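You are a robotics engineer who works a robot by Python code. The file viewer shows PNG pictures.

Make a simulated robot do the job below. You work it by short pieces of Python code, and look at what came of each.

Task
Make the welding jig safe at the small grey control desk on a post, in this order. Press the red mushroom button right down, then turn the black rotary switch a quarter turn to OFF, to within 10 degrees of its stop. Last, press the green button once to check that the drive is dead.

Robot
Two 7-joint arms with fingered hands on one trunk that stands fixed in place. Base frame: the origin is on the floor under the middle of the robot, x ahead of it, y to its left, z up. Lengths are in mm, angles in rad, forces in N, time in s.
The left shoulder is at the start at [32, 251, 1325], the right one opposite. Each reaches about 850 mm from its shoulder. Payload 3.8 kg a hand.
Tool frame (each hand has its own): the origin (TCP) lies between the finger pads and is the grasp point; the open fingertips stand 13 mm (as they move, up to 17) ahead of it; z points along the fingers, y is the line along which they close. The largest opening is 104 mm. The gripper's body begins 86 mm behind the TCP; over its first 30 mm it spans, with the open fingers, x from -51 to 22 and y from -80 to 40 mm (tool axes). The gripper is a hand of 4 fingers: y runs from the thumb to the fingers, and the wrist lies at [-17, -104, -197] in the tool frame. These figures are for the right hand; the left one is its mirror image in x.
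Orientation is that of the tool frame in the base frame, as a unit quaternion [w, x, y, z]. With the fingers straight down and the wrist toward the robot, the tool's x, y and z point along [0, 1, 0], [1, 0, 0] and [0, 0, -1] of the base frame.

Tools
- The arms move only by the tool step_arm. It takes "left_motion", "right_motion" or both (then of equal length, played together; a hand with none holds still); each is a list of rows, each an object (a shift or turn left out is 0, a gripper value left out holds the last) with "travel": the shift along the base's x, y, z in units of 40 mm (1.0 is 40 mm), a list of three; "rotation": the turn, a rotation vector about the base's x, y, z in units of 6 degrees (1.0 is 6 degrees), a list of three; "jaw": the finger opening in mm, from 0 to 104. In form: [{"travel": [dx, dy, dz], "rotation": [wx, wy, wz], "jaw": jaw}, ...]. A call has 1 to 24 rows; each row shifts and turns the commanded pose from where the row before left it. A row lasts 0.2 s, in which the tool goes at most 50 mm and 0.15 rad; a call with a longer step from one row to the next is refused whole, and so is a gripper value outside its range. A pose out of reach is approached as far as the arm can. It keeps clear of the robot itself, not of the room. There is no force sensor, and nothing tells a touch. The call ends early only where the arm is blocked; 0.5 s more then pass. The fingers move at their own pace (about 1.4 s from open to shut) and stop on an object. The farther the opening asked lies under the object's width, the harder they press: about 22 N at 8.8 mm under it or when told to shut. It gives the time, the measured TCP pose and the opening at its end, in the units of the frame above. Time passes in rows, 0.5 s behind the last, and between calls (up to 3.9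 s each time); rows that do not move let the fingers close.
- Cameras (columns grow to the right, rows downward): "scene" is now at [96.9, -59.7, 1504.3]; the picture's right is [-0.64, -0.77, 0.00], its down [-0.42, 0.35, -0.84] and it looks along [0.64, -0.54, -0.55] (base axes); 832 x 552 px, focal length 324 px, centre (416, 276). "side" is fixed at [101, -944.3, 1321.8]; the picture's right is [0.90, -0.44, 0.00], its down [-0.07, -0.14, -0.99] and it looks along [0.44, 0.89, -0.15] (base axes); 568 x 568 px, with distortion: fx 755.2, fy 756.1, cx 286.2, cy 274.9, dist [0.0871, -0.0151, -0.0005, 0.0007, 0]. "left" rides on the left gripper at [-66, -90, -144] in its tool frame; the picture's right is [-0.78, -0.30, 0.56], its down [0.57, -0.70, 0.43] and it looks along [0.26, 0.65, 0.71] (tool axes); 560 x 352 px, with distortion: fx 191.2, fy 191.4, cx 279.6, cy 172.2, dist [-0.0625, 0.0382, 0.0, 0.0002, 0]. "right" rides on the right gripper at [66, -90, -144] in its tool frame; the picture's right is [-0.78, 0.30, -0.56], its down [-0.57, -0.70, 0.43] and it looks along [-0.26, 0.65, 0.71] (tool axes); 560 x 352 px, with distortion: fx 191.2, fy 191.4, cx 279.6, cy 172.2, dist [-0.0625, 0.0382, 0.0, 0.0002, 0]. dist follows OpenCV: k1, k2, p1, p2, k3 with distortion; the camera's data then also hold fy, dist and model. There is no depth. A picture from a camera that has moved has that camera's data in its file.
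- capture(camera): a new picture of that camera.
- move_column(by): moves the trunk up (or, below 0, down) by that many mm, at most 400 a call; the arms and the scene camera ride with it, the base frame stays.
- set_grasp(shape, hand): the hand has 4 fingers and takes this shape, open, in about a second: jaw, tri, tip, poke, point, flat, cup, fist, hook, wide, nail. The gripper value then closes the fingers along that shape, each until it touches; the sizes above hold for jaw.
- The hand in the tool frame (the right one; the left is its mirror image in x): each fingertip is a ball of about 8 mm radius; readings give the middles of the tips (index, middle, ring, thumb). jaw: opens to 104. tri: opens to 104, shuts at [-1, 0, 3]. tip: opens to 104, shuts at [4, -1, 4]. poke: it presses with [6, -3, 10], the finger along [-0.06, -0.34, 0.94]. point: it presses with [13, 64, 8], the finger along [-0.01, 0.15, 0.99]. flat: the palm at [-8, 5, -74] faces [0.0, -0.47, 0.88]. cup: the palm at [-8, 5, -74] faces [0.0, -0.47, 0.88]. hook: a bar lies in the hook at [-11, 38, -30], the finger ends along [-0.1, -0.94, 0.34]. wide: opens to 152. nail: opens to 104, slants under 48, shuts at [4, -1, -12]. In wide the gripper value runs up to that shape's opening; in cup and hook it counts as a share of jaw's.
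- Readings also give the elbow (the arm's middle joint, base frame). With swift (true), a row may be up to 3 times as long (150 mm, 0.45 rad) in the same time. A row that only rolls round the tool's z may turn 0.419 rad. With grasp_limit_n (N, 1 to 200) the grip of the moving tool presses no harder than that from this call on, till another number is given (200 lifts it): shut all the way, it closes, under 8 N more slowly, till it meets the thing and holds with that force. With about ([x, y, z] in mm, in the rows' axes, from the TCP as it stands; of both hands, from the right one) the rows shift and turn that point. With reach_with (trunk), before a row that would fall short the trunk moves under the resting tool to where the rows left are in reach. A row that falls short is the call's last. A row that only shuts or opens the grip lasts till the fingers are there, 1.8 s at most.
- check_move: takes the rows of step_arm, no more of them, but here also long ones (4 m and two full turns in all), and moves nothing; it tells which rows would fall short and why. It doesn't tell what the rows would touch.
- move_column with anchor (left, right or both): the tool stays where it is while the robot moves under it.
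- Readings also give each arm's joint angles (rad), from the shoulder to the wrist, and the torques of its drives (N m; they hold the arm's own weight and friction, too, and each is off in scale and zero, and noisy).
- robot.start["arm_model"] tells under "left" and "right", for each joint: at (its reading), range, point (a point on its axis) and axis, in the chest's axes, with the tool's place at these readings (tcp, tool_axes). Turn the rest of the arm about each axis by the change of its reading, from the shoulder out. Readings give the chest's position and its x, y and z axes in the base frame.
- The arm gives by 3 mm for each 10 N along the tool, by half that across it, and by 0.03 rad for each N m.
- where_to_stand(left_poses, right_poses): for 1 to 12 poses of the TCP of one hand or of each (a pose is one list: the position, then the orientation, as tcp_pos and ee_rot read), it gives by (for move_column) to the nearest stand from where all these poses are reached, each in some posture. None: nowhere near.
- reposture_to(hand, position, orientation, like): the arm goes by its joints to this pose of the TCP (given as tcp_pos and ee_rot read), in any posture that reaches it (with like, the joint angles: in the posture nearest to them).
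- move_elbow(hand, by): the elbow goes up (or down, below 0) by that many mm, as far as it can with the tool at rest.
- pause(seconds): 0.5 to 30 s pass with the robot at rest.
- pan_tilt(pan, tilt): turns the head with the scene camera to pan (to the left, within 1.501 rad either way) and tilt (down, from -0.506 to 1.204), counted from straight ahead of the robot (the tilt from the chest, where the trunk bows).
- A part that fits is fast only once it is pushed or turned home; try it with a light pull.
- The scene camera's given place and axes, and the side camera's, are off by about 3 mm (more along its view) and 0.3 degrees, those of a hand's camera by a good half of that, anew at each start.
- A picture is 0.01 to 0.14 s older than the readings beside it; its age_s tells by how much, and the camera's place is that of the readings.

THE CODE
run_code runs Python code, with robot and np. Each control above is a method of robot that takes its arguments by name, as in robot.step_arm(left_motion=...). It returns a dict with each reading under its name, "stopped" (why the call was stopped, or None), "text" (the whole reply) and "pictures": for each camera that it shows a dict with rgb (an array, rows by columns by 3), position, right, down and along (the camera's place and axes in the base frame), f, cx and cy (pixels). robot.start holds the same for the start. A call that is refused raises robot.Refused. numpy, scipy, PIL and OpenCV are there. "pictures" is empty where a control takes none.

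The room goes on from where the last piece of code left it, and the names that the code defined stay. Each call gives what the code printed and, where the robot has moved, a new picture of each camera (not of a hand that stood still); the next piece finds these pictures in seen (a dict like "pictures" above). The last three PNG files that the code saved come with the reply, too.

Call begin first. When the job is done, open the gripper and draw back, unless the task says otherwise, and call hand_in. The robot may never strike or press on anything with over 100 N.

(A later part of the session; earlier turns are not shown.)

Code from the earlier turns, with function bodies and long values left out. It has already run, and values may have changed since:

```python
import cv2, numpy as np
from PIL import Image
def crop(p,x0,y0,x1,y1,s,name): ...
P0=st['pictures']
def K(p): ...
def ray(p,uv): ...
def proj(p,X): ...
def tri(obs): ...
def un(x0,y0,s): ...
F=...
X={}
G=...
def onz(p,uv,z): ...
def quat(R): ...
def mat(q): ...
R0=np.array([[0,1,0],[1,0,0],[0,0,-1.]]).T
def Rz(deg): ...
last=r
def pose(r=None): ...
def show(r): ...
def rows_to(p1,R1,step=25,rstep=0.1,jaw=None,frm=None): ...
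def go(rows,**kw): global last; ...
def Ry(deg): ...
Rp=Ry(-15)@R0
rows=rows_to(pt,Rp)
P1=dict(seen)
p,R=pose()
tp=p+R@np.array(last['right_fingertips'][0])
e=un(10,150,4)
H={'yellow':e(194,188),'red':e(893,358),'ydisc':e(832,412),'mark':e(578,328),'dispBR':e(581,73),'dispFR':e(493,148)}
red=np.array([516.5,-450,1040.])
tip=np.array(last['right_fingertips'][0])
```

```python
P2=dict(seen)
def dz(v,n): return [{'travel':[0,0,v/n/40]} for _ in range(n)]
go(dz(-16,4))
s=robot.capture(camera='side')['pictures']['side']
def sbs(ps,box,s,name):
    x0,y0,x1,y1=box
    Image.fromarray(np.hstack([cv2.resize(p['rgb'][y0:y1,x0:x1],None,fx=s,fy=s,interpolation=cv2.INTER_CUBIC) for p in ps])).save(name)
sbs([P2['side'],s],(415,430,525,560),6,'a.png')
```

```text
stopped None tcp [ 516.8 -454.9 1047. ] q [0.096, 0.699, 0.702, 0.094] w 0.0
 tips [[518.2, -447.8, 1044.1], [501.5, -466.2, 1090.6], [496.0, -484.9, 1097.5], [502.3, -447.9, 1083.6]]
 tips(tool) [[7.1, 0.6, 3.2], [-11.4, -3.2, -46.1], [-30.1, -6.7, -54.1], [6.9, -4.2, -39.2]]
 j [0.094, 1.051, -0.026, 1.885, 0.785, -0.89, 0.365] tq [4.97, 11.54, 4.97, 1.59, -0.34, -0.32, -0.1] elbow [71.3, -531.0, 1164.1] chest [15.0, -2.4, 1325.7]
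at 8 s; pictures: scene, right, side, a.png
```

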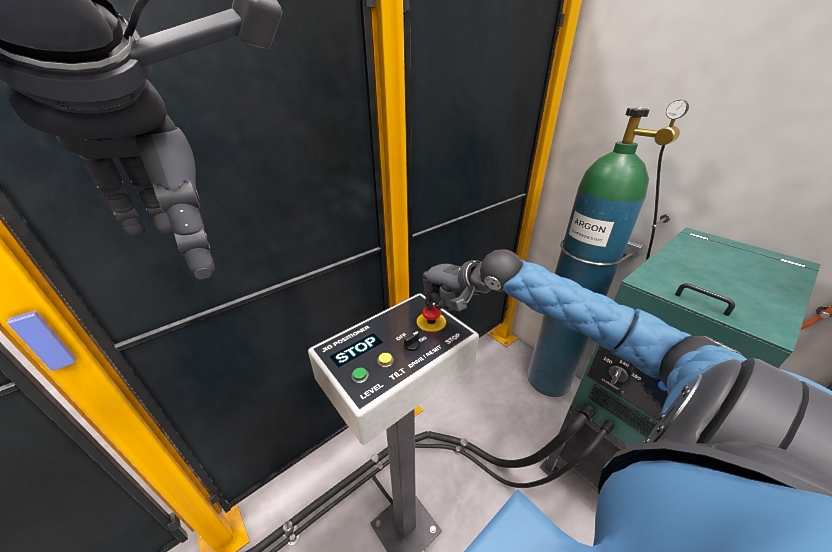

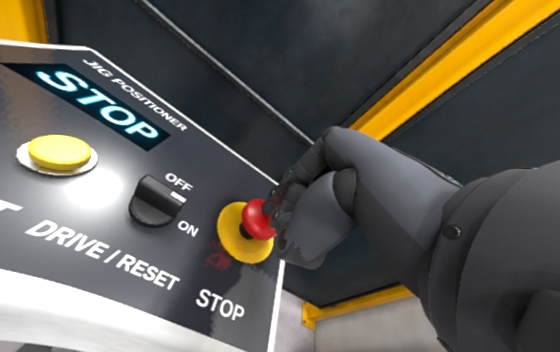

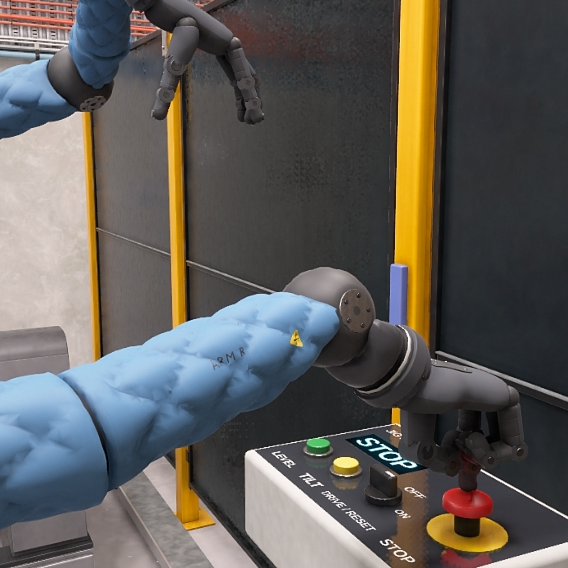

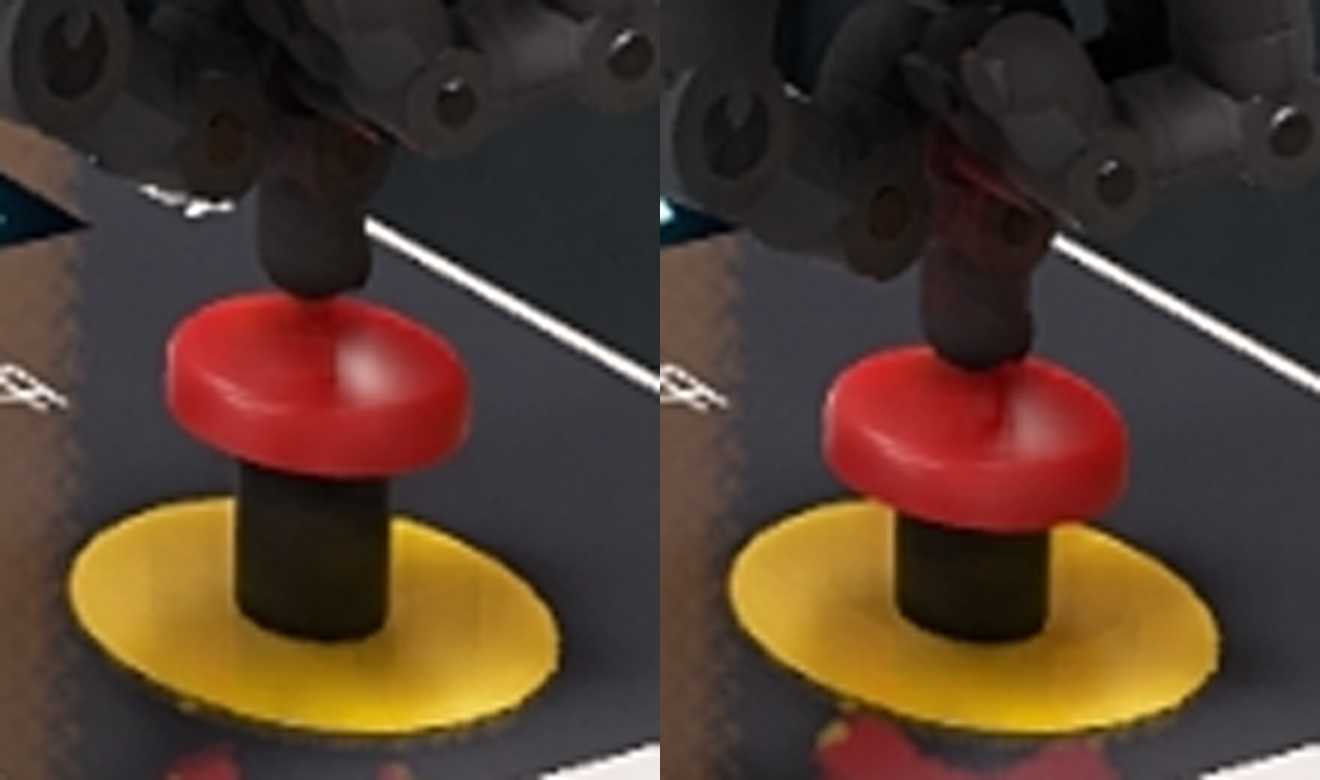

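```python
P3=dict(seen)
go(dz(-6,3))
s=robot.capture(camera='side')['pictures']['side']
sbs([P3['side'],s],(415,430,525,560),6,'a.png')
```

```text
stopped None tcp [ 518.6 -455.6 1046.7] q [0.099, 0.699, 0.702, 0.098] w 0.0
 tips [[520.0, -448.5, 1043.8], [502.9, -467.0, 1090.2], [497.4, -485.7, 1096.9], [505.1, -449.2, 1083.2]]
 tips(tool) [[7.1, 0.6, 3.2], [-11.4, -3.2, -46.1], [-30.1, -6.7, -54.1], [6.4, -2.9, -38.8]]
 j [0.094, 1.045, -0.028, 1.878, 0.782, -0.876, 0.361] tq [2.15, 9.11, 1.88, 0.32, -0.07, -0.8, -0.22] elbow [69.1, -530.0, 1164.3] chest [14.8, -1.0, 1325.3]
at 9 s; pictures: scene, side, a.png
```

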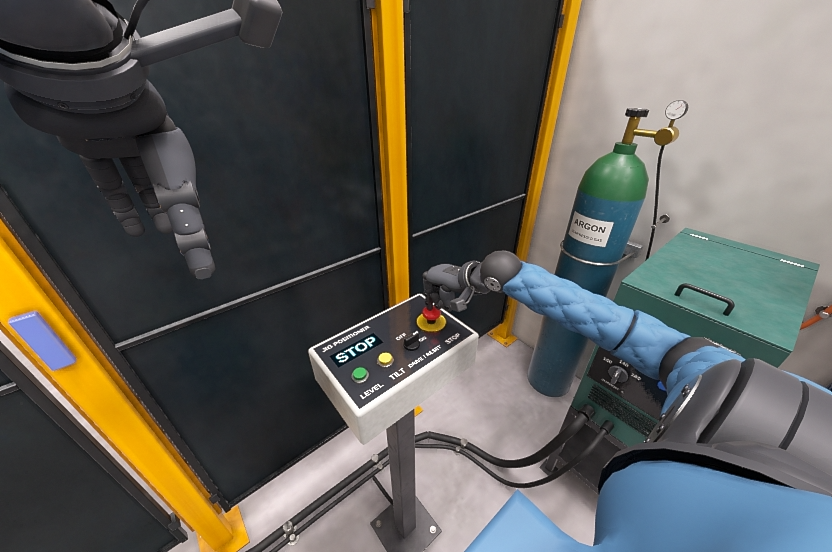

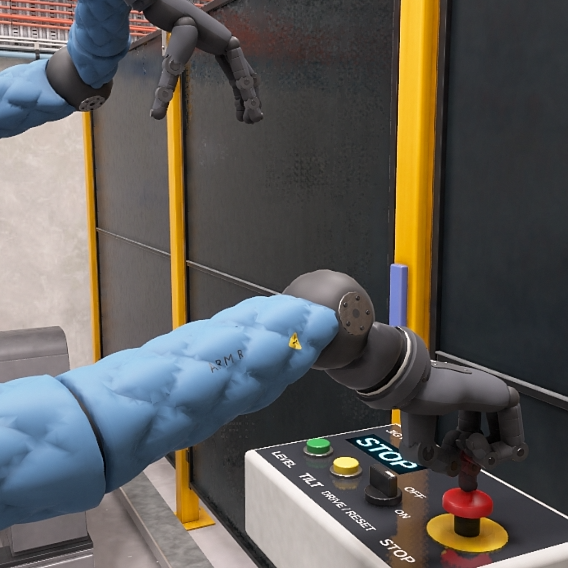

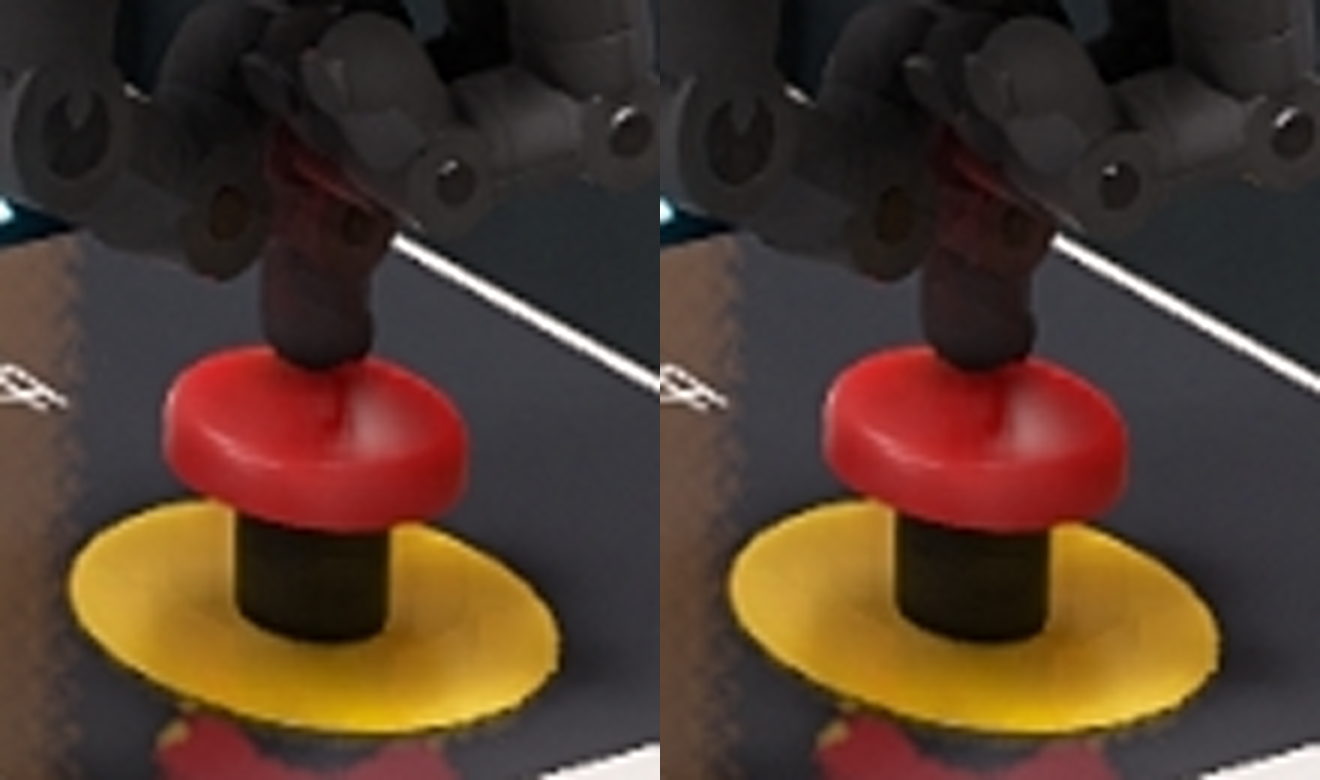

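```python
P4=dict(seen)
go(dz(20,3)+dz(80,4))
s=robot.capture(camera='side')['pictures']['side']
sbs([P0['side'],P4['side'],s],(415,460,525,560),4,'a.png')
```

```text
stopped None tcp [ 516.  -455.9 1137. ] q [0.095, 0.699, 0.702, 0.092] w 0.0
 tips [[517.5, -448.6, 1134.2], [500.9, -467.1, 1180.7], [495.5, -485.8, 1187.6], [503.0, -449.4, 1173.7]]
 tips(tool) [[7.3, 0.7, 3.1], [-11.4, -3.2, -46.1], [-30.1, -6.7, -54.1], [6.4, -2.9, -38.8]]
 j [0.241, 1.164, 0.007, 1.957, 0.934, -1.07, 0.396] tq [8.54, 11.83, 7.67, 2.33, -0.32, 0.99, 0.04] elbow [85.7, -545.6, 1209.4] chest [15.6, -1.6, 1324.5]
at 11 s; pictures: scene, right, side, a.png
```

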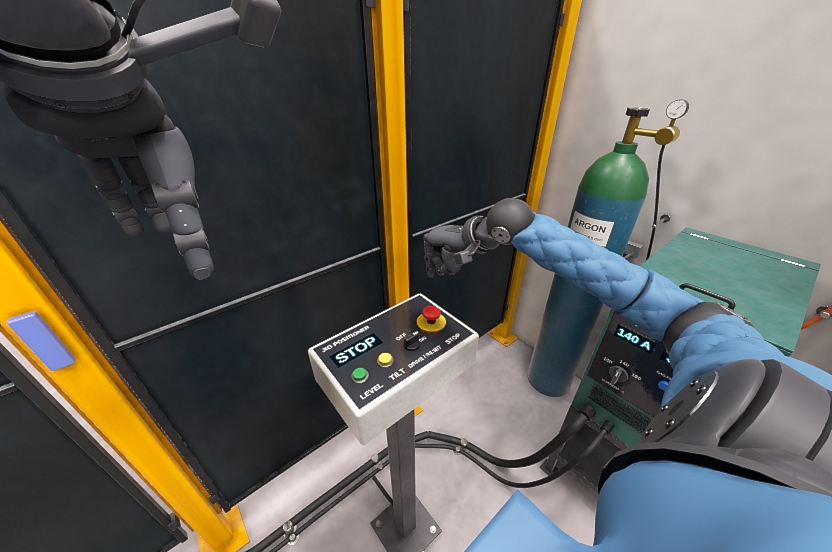

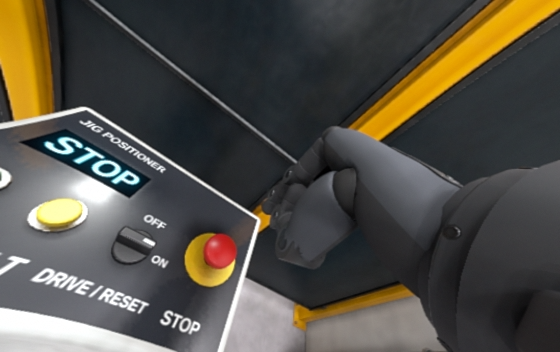

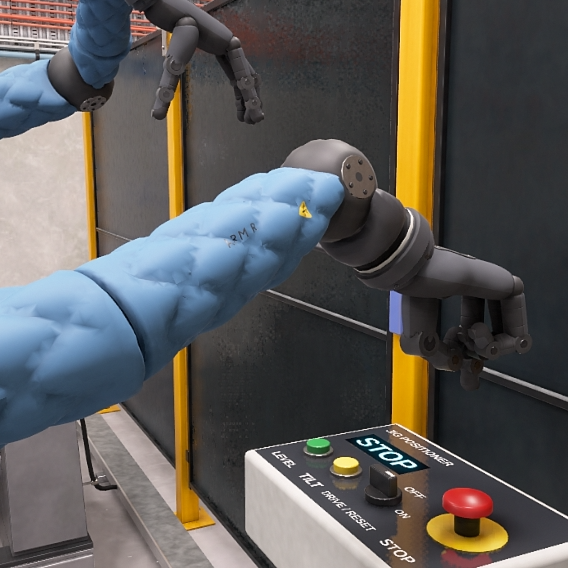

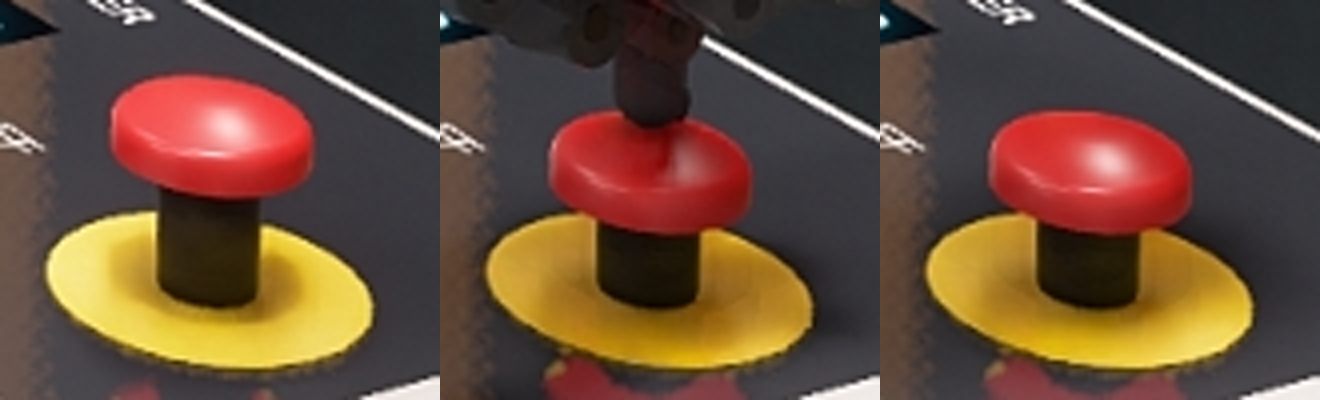

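```python
P5=dict(seen)
kn=np.array([486.5,-368.3,1029.])
go(rows_to([kn[0],kn[1],1160],R0))
last=robot.set_grasp(shape='tri',hand='right'); show(last)
go([{'jaw':40}])
rows=rows_to([kn[0],kn[1],1020],R0,step=50)+[{'rotation':[0,0,2]} for _ in range(9)]
print(robot.check_move(right_motion=rows)['text'])
print(robot.where_to_stand(right_poses=[[kn[0],kn[1],z]+quat(Rz(a_)@R0) for a_ in [0,30,60,90,105] for z in [1020,1100]])['text'])
```

```text
stopped None tcp [ 487.6 -367.7 1160.6] q [0.0, 0.709, 0.705, 0.0] w 0.0
 tips [[488.3, -360.4, 1157.5], [484.3, -379.1, 1206.7], [480.7, -397.8, 1214.7], [484.7, -361.3, 1199.4]]
 tips(tool) [[7.3, 0.7, 3.1], [-11.4, -3.2, -46.1], [-30.1, -6.7, -54.1], [6.4, -2.9, -38.8]]
 j [0.705, 1.03, -0.312, 2.053, 0.963, -1.597, 0.572] tq [11.23, 8.8, 6.82, 1.47, -0.3, 0.64, -0.05] elbow [164.0, -519.6, 1208.5] chest [14.5, -2.0, 1325.6]
stopped None tcp [ 486.8 -368.6 1161. ] q [-0.001, 0.709, 0.705, 0.003] w 96.7
 tips [[544.9, -357.2, 1158.4], [539.3, -380.0, 1157.0], [479.8, -399.0, 1214.9], [427.8, -368.3, 1159.0]]
 tips(tool) [[11.7, 58.0, 2.8], [-11.1, 52.6, 4.1], [-30.1, -6.7, -54.1], [0.0, -59.0, 1.8]]
 j [0.703, 1.03, -0.312, 2.049, 0.963, -1.595, 0.571] tq [11.31, 8.05, 6.51, 1.65, -0.34, 0.62, 0.03] elbow [164.0, -519.6, 1208.5] chest [14.3, -2.3, 1325.6]
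stopped None tcp [ 486.7 -368.7 1161. ] q [-0.001, 0.709, 0.705, 0.003] w 37.9
 tips [[513.5, -359.6, 1157.3], [512.8, -379.6, 1158.4], [479.7, -399.1, 1214.9], [459.3, -368.7, 1158.3]]
 tips(tool) [[9.2, 26.7, 3.8], [-10.8, 26.2, 2.6], [-30.1, -6.7, -54.1], [-0.2, -27.4, 2.6]]
 j [0.703, 1.03, -0.312, 2.051, 0.963, -1.595, 0.571] tq [11.4, 7.71, 6.39, 1.79, -0.38, 0.7, 0.0] elbow [164.0, -519.6, 1208.5] chest [14.3, -2.3, 1325.6]
every row is in reach
right fingertips at the last pose, as now bent (base frame): [[470.0, -345.0, 1015.0], [489.0, -340.0, 1016.0], [517.0, -365.0, 1073.0], [495.0, -393.0, 1016.0]]
by: -200.0
at 15 s; pictures: scene, right, side
```

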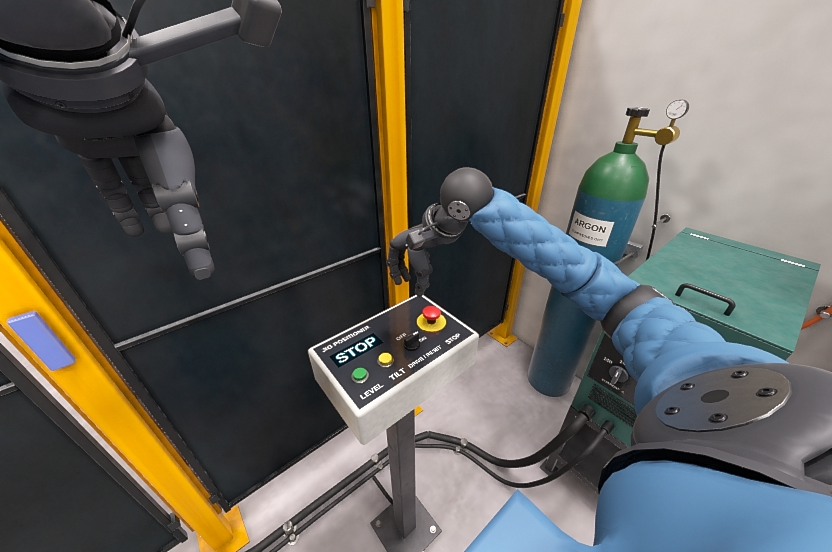

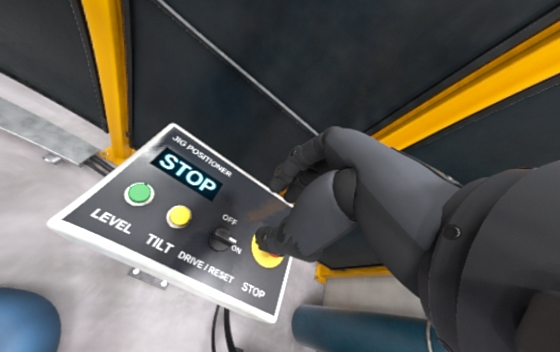

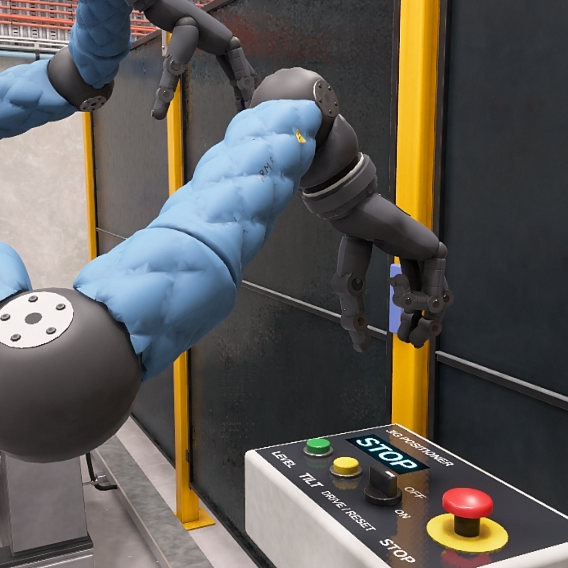

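```python
go(rows_to([kn[0],kn[1],1066],R0,step=20))
V0=robot.capture(camera='right')['pictures']['right']; S0=robot.capture(camera='side')['pictures']['side']
go([{'rotation':[0,0,1.25]} for _ in range(6)])
V45=robot.capture(camera='right')['pictures']['right']
go([{'rotation':[0,0,1.25]} for _ in range(6)])
V90=robot.capture(camera='right')['pictures']['right']
sbs([V0,V45,V90],(190,160,310,280),4,'a.png')
for V in [V0,V45,V90]: print(proj(V,kn),proj(V,[kn[0],kn[1],1000]))
```

```text
stopped None tcp [ 488.  -366.4 1064.4] q [0.0, 0.706, 0.708, -0.004] w 39.2
 tips [[515.9, -357.4, 1059.7], [515.0, -376.9, 1059.5], [481.7, -396.2, 1118.7], [460.6, -366.7, 1061.6]]
 tips(tool) [[8.9, 28.0, 4.5], [-10.5, 27.0, 4.8], [-30.1, -6.7, -54.1], [-0.2, -27.4, 3.0]]
 j [0.459, 1.025, -0.34, 2.03, 0.819, -1.365, 0.572] tq [9.68, 9.63, 7.07, 2.61, -0.37, 0.69, 0.0] elbow [129.5, -520.6, 1180.2] chest [14.2, -2.3, 1325.6]
stopped None tcp [ 489.5 -367.1 1064.4] q [0.001, 0.383, 0.924, 0.0] w 39.2
 tips [[503.0, -341.0, 1059.9], [516.0, -355.4, 1059.6], [505.9, -393.1, 1118.6], [470.3, -386.6, 1061.4]]
 tips(tool) [[8.9, 28.0, 4.5], [-10.5, 27.0, 4.8], [-30.1, -6.7, -54.1], [-0.2, -27.4, 3.0]]
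 j [0.557, 1.045, -0.36, 1.749, 1.421, -1.265, -0.443] tq [11.98, 8.92, 7.07, 2.53, 0.4, 0.47, 0.02] elbow [141.1, -522.1, 1191.8] chest [14.5, -2.4, 1325.6]
stopped None tcp [ 485.9 -368.5 1064.7] q [0.002, -0.003, 1.0, 0.004] w 39.2
 tips [[476.8, -340.5, 1060.4], [496.3, -341.4, 1060.2], [515.8, -375.5, 1118.9], [486.3, -395.9, 1061.5]]
 tips(tool) [[8.9, 28.0, 4.5], [-10.5, 27.0, 4.8], [-30.1, -6.7, -54.1], [-0.2, -27.4, 3.0]]
 j [0.848, 0.866, -0.494, 1.349, 1.649, -1.717, -1.293] tq [14.5, 6.67, 5.59, 3.02, 0.78, 0.08, -0.01] elbow [210.6, -485.7, 1196.2] chest [14.9, -2.1, 1325.6]
[[260.08729345 220.1303167 ]] [[248.18025461 225.89820694]]
[[260.50998009 219.92796075]] [[248.55546136 225.90608983]]
[[258.6280608  220.73679301]] [[246.75307039 226.70390741]]
at 20 s; pictures: scene, right, side, a.png
```

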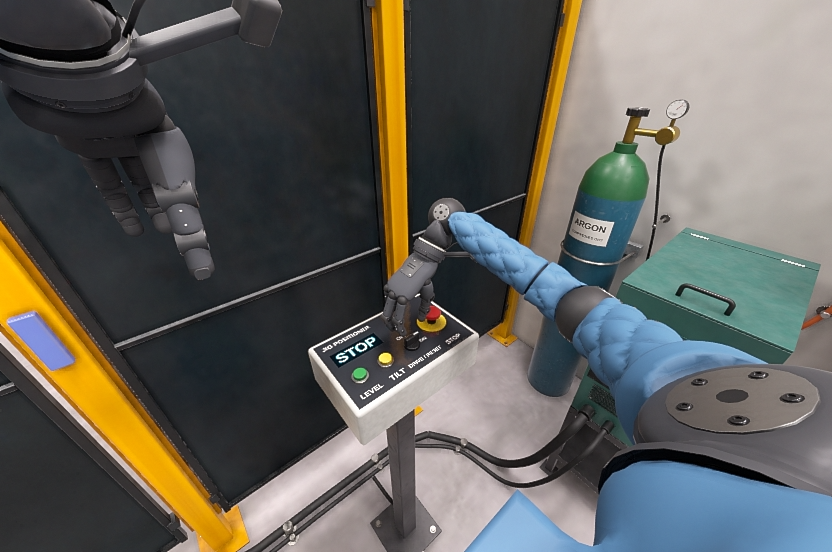

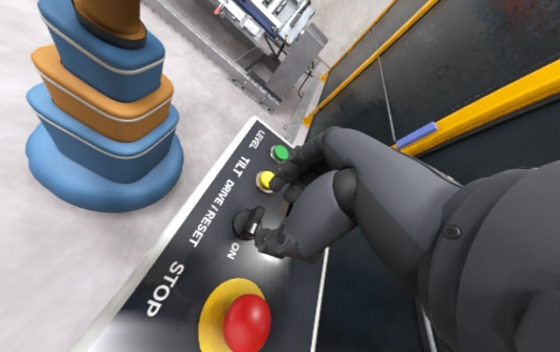

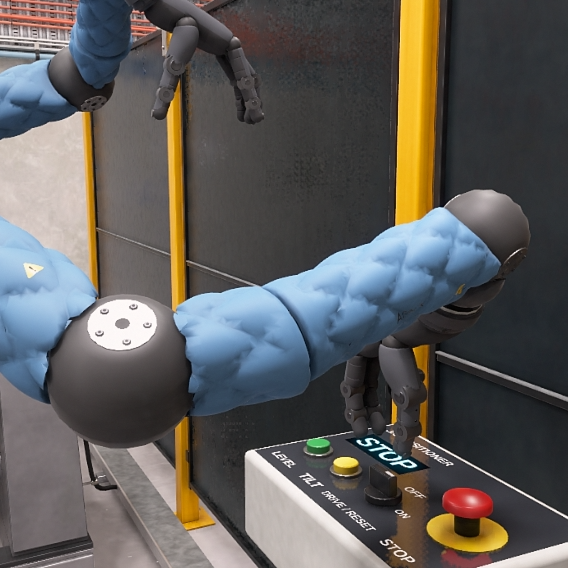

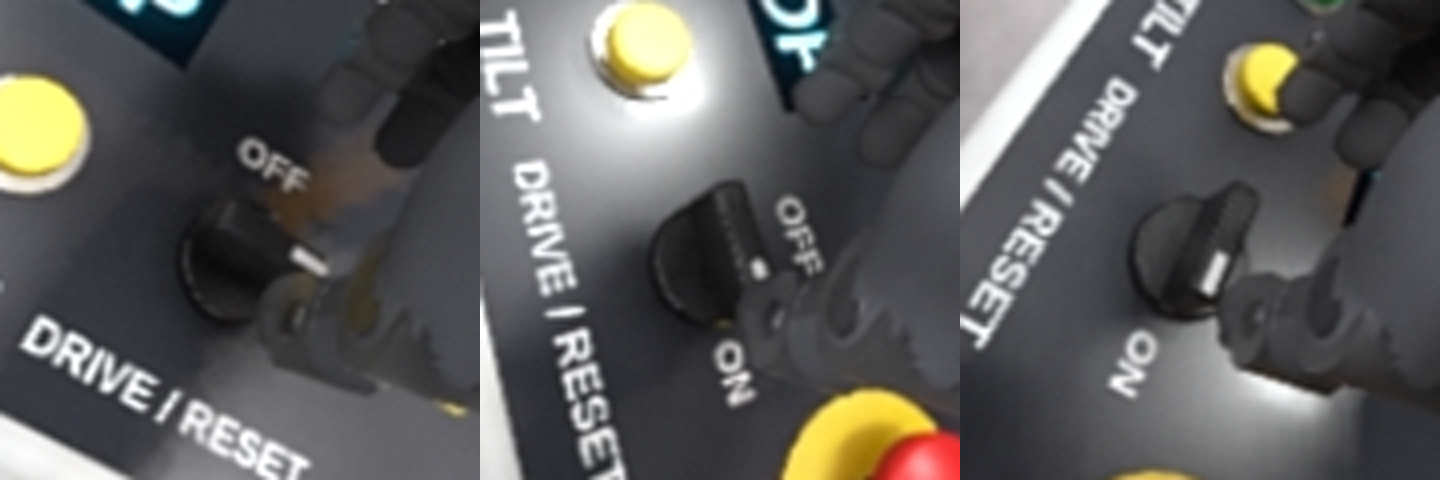

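```python
g=un(190,160,4)
print(tri([(V0,g(310,262)),(V90,g(255,273))]))
print(tri([(V0,g(310,262)),(V90,g(255,273)),(P1['right'],H['mark']),(P0['side'],F['mark'][1])]))
def model(c,ang=0,L=32,W=11,zt=1028.5,zb=1006.5,r=17):
    out=[]
    t=np.linspace(0,2*np.pi,40)
    out.append(np.c_[c[0]+r*np.cos(t),c[1]+r*np.sin(t),np.full(40,zb)])
    q=np.array([[-W/2,-L/2,0],[W/2,-L/2,0],[W/2,L/2,0],[-W/2,L/2,0],[-W/2,-L/2,0]])@Rz(ang).T+[c[0],c[1],zt]
    out.append(q)
    out.append(np.array([[0,-5,0],[0,-15,0]])@Rz(ang).T+[c[0],c[1],zt])
    return out
def overlay(ps,c,ang=0,name='a.png',half=28,s=8,gain=2.0,draw=True):
    ims=[]
    for p in ps:
        u,v=proj(p,[c[0],c[1],1016])[0].round().astype(int)
        x0,y0=u-half,v-half
        im=cv2.resize(p['rgb'][y0:y0+2*half,x0:x0+2*half],None,fx=s,fy=s,interpolation=cv2.INTER_CUBIC)
        im=np.clip(im*gain,0,255).astype(np.uint8)
        if draw:
          for m in model(c,ang):
            uv=((proj(p,m)-[x0,y0]+.5)*s-.5).round().astype(np.int32)
            cv2.polylines(im,[uv],False,(0,255,0),1)
        ims.append(im)
    while len(ims)%3: ims.append(np.zeros_like(ims[0]))
    Image.fromarray(np.vstack([np.hstack(ims[i:i+3]) for i in range(0,len(ims),3)])).save(name)
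overlay([V0,V45,V90,P1['right'],P2['right'],P0['side']],kn)
```

```text
(array([ 485.09138584, -378.01519311, 1029.02938911]), [[-0.3, 0.7], [0.7, 0.2]])
(array([ 485.75406345, -378.15333457, 1028.62623458]), [[-0.2, 0.3], [1.0, 0.7], [0.7, -0.1], [-1.5, 0.3]])
at 20 s; pictures: a.png
```

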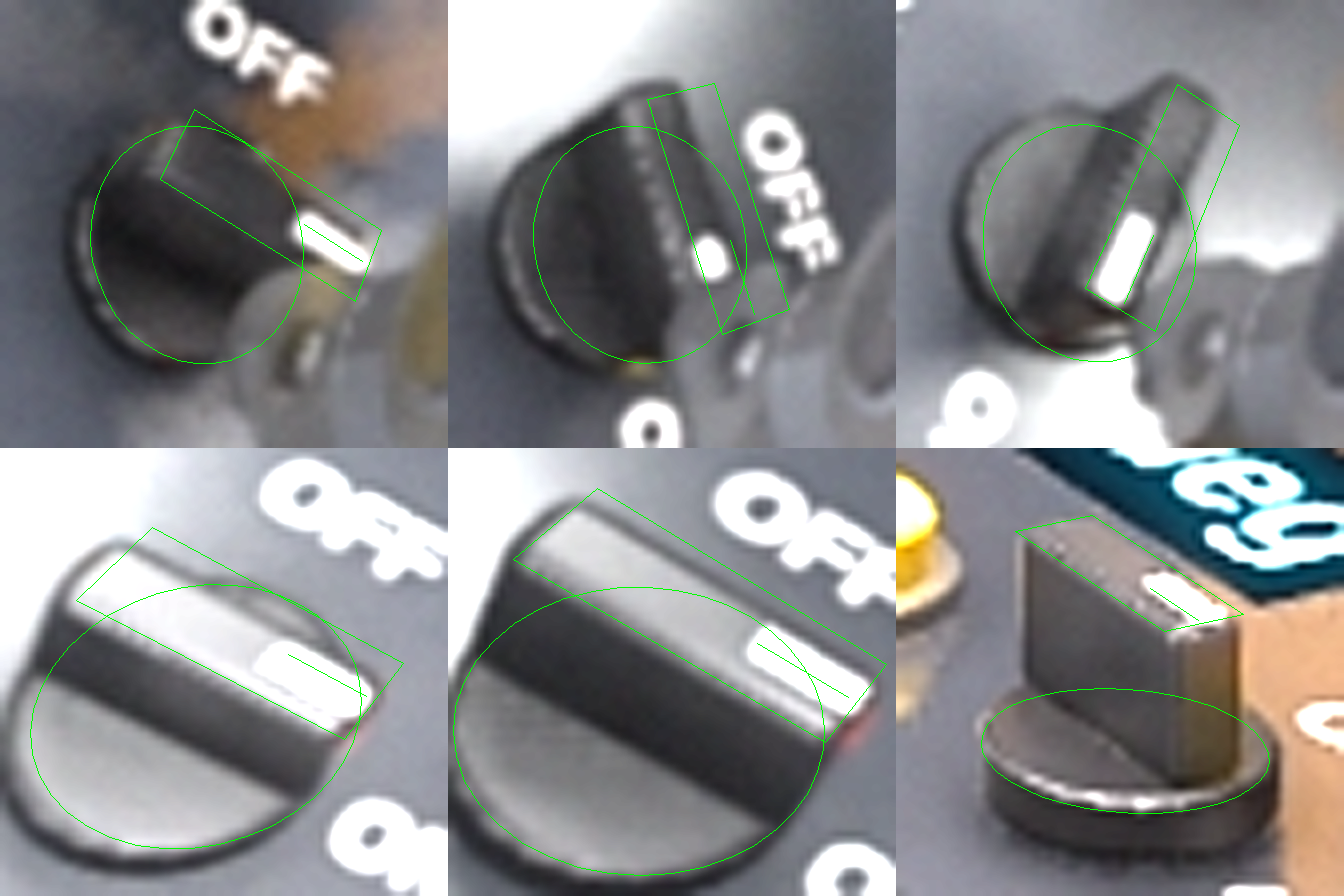

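```python
kn=np.array([485.5,-368.2,1028.7])
go([{'rotation':[0,0,-1.25]} for _ in range(12)])
go(rows_to([kn[0],kn[1]+0.5,1040],R0,step=10))
go(rows_to([kn[0],kn[1]+0.5,1023],R0,step=6))
V=robot.capture(camera='right')['pictures']['right']; S=robot.capture(camera='side')['pictures']['side']; C=robot.capture(camera='scene')['pictures']['scene']
overlay([V,S,C],kn,half=45,s=5,draw=False)
```

```text
stopped None tcp [ 485.9 -369.  1064.9] q [0.003, 0.707, 0.707, -0.001] w 39.2
 tips [[513.9, -360.1, 1060.4], [512.9, -379.5, 1060.2], [479.0, -398.8, 1119.2], [458.5, -369.2, 1061.8]]
 tips(tool) [[8.9, 28.0, 4.5], [-10.5, 27.0, 4.8], [-30.1, -6.7, -54.1], [-0.2, -27.4, 3.0]]
 j [0.475, 1.058, -0.377, 2.037, 0.826, -1.337, 0.602] tq [10.06, 9.09, 7.12, 2.65, -0.42, 0.64, 0.04] elbow [129.1, -525.8, 1184.6] chest [14.5, -2.2, 1325.0]
stopped None tcp [ 486.8 -367.6 1039.4] q [-0.003, 0.706, 0.708, -0.001] w 39.2
 tips [[514.7, -358.6, 1034.8], [513.8, -378.0, 1034.4], [480.5, -397.9, 1093.5], [459.4, -367.9, 1036.6]]
 tips(tool) [[8.9, 28.0, 4.5], [-10.5, 27.0, 4.8], [-30.1, -6.7, -54.1], [-0.2, -27.4, 3.0]]
 j [0.431, 1.042, -0.391, 2.014, 0.792, -1.286, 0.602] tq [10.75, 8.99, 6.66, 2.74, -0.33, 0.51, -0.03] elbow [123.1, -521.9, 1177.0] chest [14.5, -2.2, 1325.0]
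stopped None tcp [ 484.  -366.  1023.4] q [0.001, 0.706, 0.708, -0.001] w 39.2
 tips [[512.0, -357.0, 1018.9], [511.0, -376.4, 1018.6], [477.4, -396.0, 1077.6], [456.6, -366.3, 1020.4]]
 tips(tool) [[8.9, 28.0, 4.5], [-10.5, 27.0, 4.8], [-30.1, -6.7, -54.1], [-0.2, -27.4, 3.0]]
 j [0.389, 1.038, -0.398, 2.011, 0.754, -1.244, 0.609] tq [9.93, 9.54, 7.0, 2.89, -0.47, 0.72, 0.11] elbow [118.8, -522.4, 1174.5] chest [14.4, -2.2, 1325.0]
at 26 s; pictures: scene, right, side, a.png
```

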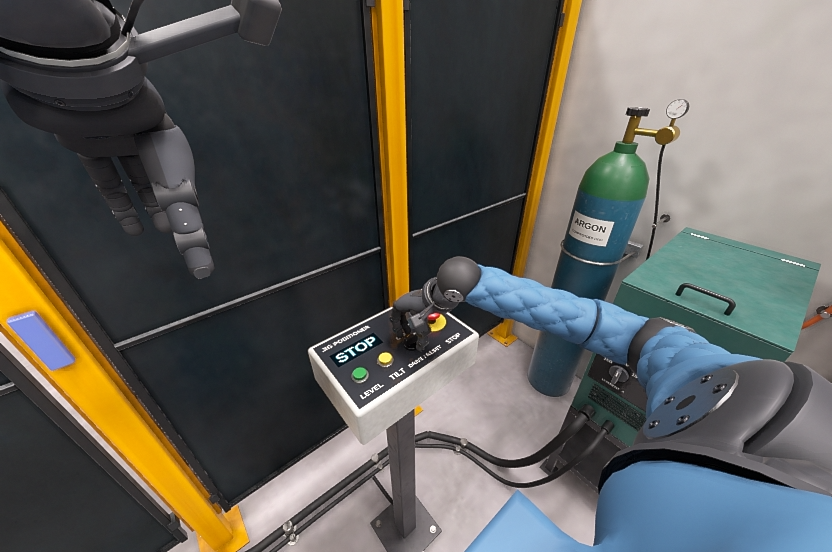

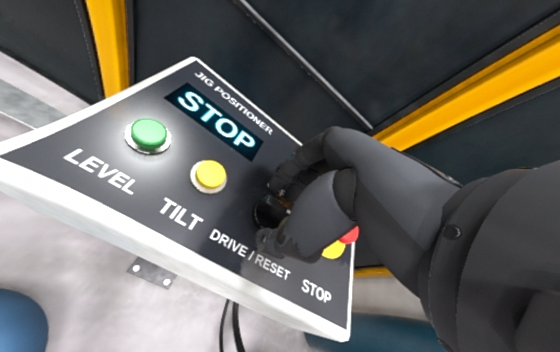

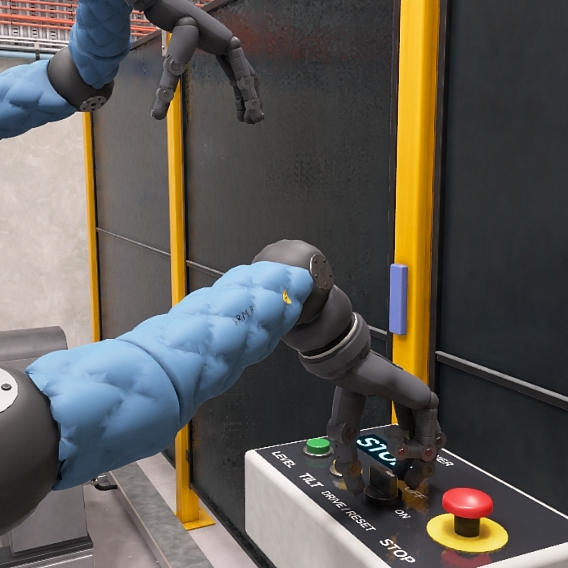

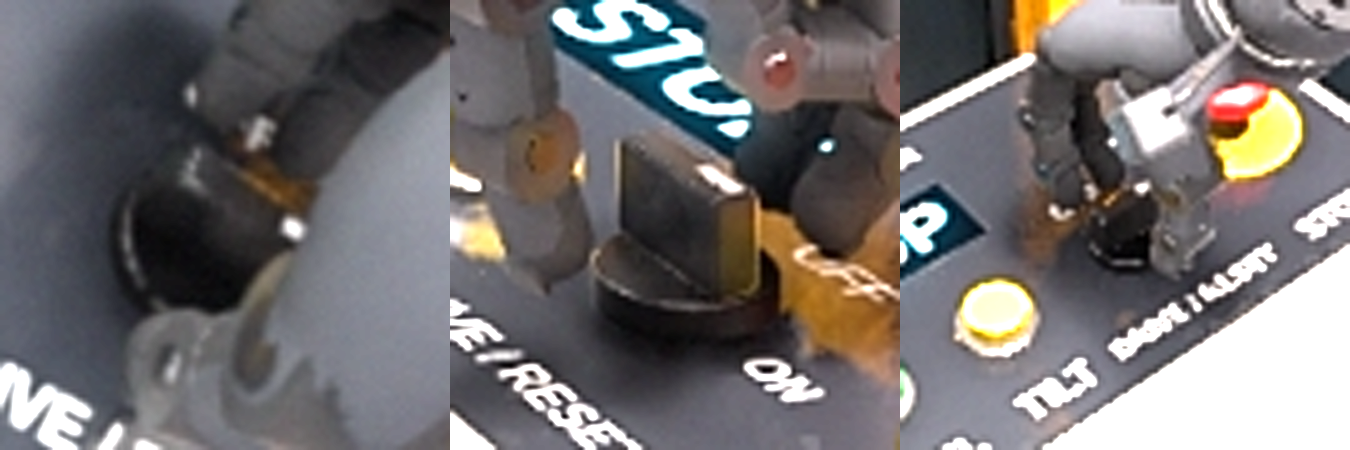

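```python
go([{'travel':[1.0/40,-1.6/40,-0.5/40]}])
go([{'jaw':20},{'jaw':0},{},{}])
V=robot.capture(camera='right')['pictures']['right']; S=robot.capture(camera='side')['pictures']['side']; C=robot.capture(camera='scene')['pictures']['scene']
overlay([V,S,C],kn,half=45,s=5,draw=False)
```

```text
stopped None tcp [ 486.4 -367.7 1022.3] q [0.001, 0.706, 0.708, -0.001] w 39.2
 tips [[514.4, -358.7, 1017.8], [513.4, -378.1, 1017.5], [479.8, -397.7, 1076.5], [459.0, -368.0, 1019.3]]
 tips(tool) [[8.9, 28.0, 4.5], [-10.5, 27.0, 4.8], [-30.1, -6.7, -54.1], [-0.2, -27.4, 3.0]]
 j [0.393, 1.037, -0.4, 2.002, 0.757, -1.241, 0.604] tq [9.52, 8.92, 6.83, 2.95, -0.39, 0.71, -0.04] elbow [120.3, -522.7, 1169.9] chest [14.4, -2.2, 1325.0]
stopped None tcp [ 486.4 -367.5 1022.3] q [0.001, 0.706, 0.708, -0.001] w 5.8
 tips [[496.8, -359.3, 1018.3], [497.1, -378.1, 1018.9], [480.0, -397.3, 1082.4], [474.4, -368.1, 1019.2]]
 tips(tool) [[8.2, 10.4, 4.0], [-10.6, 10.7, 3.4], [-30.0, -6.5, -60.0], [-0.6, -12.0, 3.1]]
 j [0.393, 1.037, -0.4, 2.002, 0.756, -1.243, 0.604] tq [10.24, 9.11, 7.0, 3.5, -0.33, 0.63, 0.09] elbow [120.3, -522.7, 1169.9] chest [14.6, -2.3, 1325.0]
at 29 s; pictures: scene, right, side, a.png
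```

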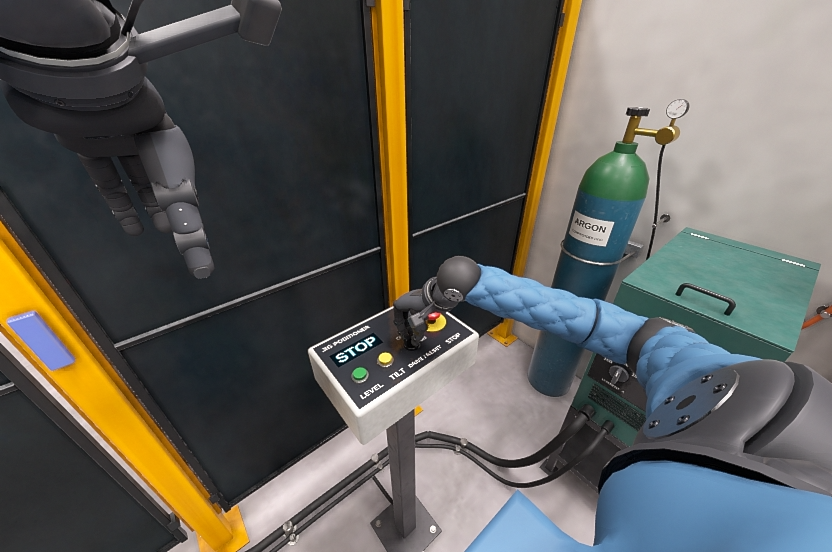

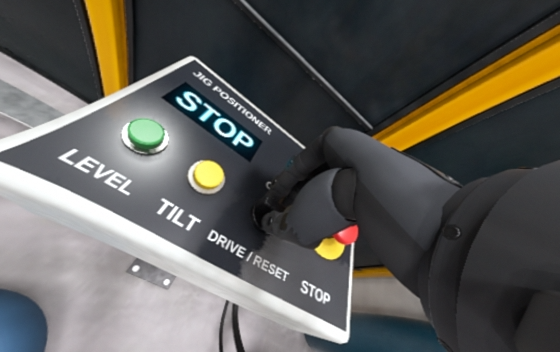

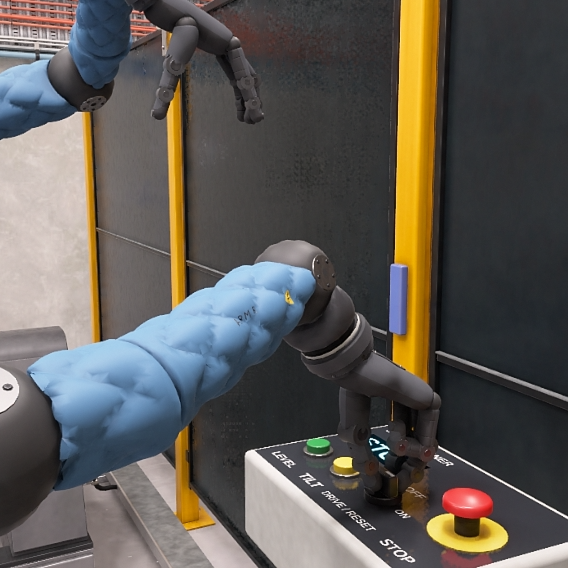

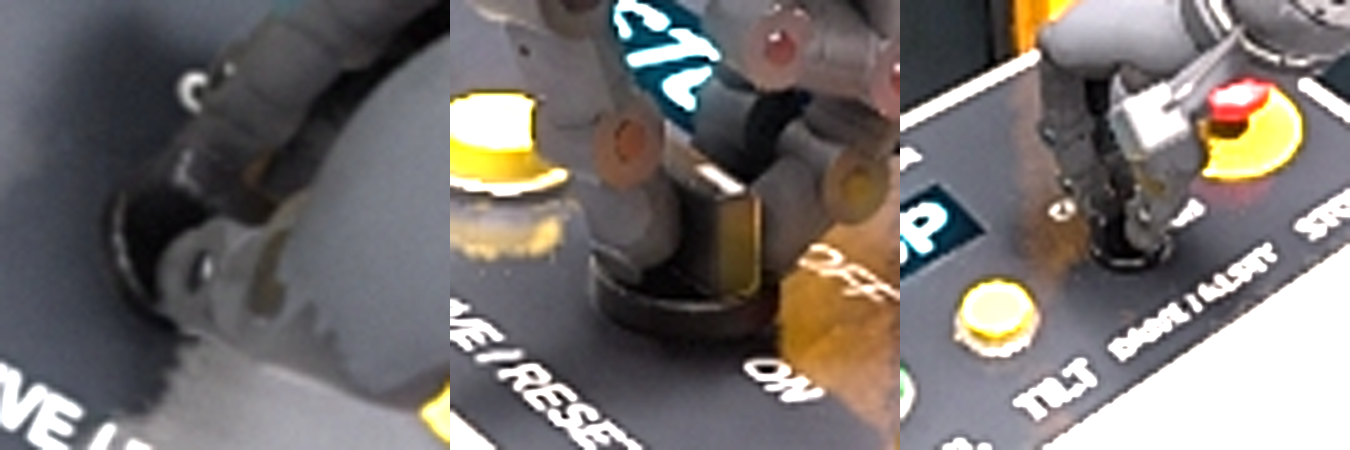

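```python
def look(draw=False,ang=0):
    global V,S,C
    V=robot.capture(camera='right')['pictures']['right']; S=robot.capture(camera='side')['pictures']['side']; C=robot.capture(camera='scene')['pictures']['scene']
    overlay([V,S,C],kn,ang=ang,half=45,s=5,draw=draw)
def yaw(): 
    p,R=pose(); return np.degrees(np.arctan2(R[1,1],R[0,1]))
go([{'rotation':[0,0,5/6]} for _ in range(9)],about=[-0.7,-0.7,0])
print(yaw()); look(True,45)
```

```text
stopped None tcp [ 486.4 -367.7 1022.3] q [0.001, 0.384, 0.924, 0.004] w 4.3
 tips [[488.0, -354.5, 1018.4], [500.3, -369.5, 1017.9], [503.4, -393.3, 1086.7], [478.6, -375.9, 1019.3]]
 tips(tool) [[8.2, 10.4, 4.0], [-11.1, 8.5, 4.5], [-30.1, -5.5, -64.5], [-0.3, -11.3, 2.9]]
 j [0.508, 1.066, -0.436, 1.721, 1.433, -1.133, -0.489] tq [11.73, 8.9, 7.22, 2.76, 0.69, 0.49, -0.02] elbow [132.3, -526.6, 1188.3] chest [14.8, -2.5, 1325.0]
44.86569641280338
at 31 s; pictures: scene, right, side, a.png
```

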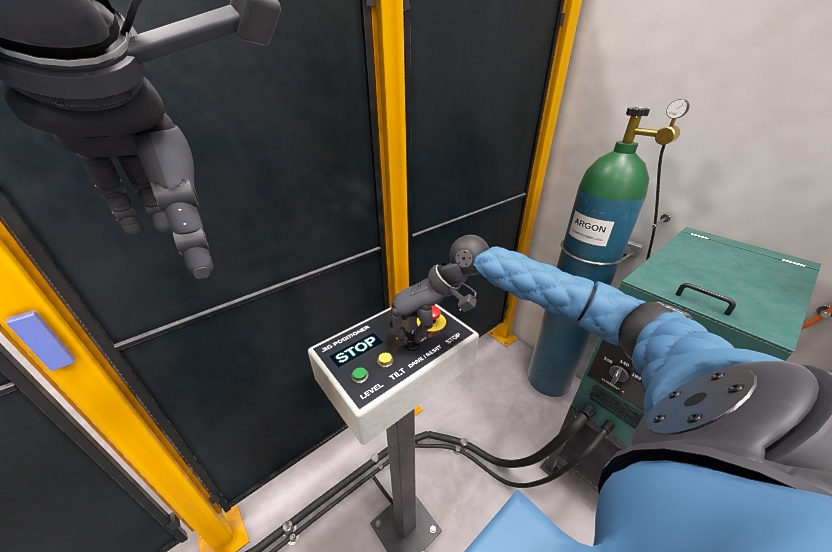

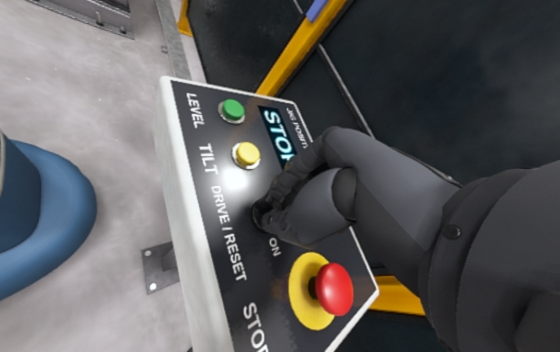

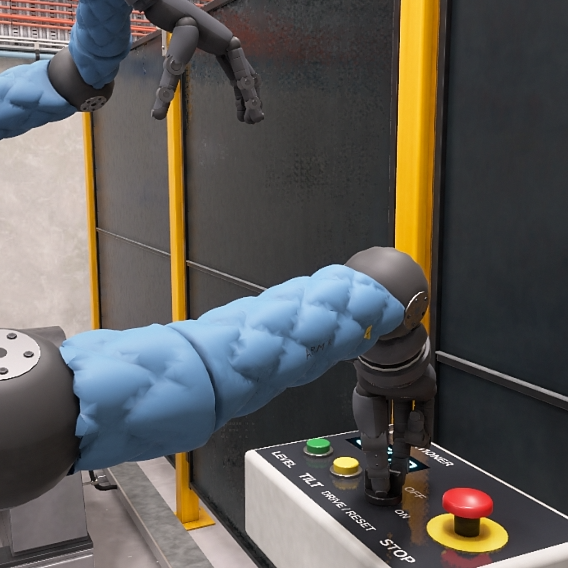

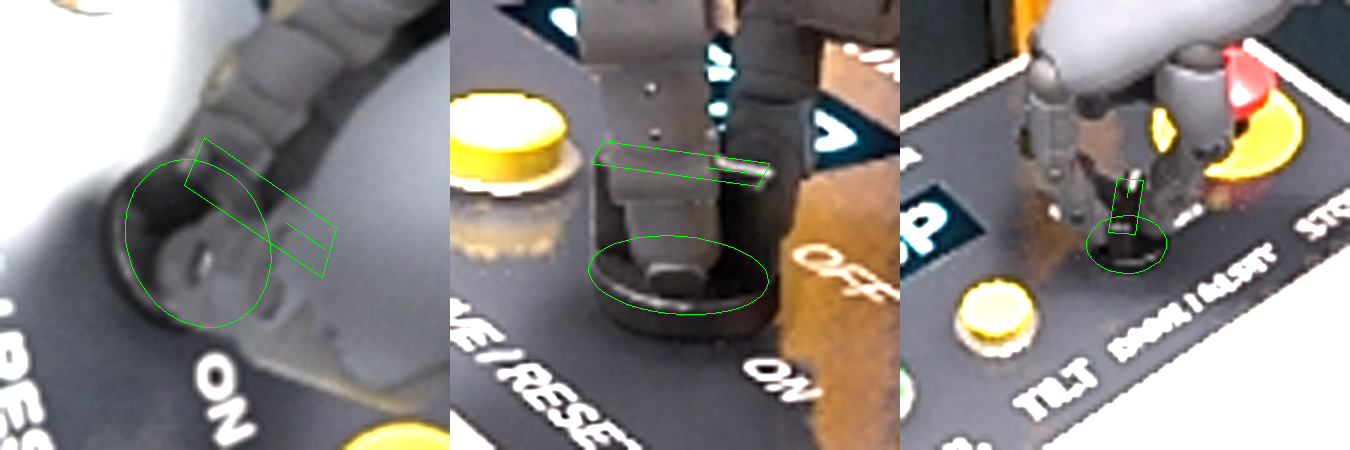

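```python
go([{'rotation':[0,0,5/6]} for _ in range(9)],about=[0,-1,0])
print(yaw()); look(True,90)
```

```text
stopped None tcp [ 484.5 -368.2 1023.2] q [0.002, 0.001, 1.0, 0.002] w 4.5
 tips [[476.8, -358.7, 1019.3], [495.9, -357.7, 1019.4], [514.1, -372.6, 1086.9], [485.5, -378.5, 1020.0]]
 tips(tool) [[7.7, 9.5, 3.9], [-11.4, 10.5, 3.9], [-29.9, -4.1, -63.6], [-1.0, -10.3, 3.2]]
 j [0.796, 0.874, -0.552, 1.321, 1.655, -1.621, -1.356] tq [15.28, 7.93, 6.68, 2.98, 0.34, 0.34, 0.0] elbow [202.3, -488.1, 1187.4] chest [14.6, -1.9, 1325.0]
89.88586684403934
at 33 s; pictures: scene, right, side, a.png
```

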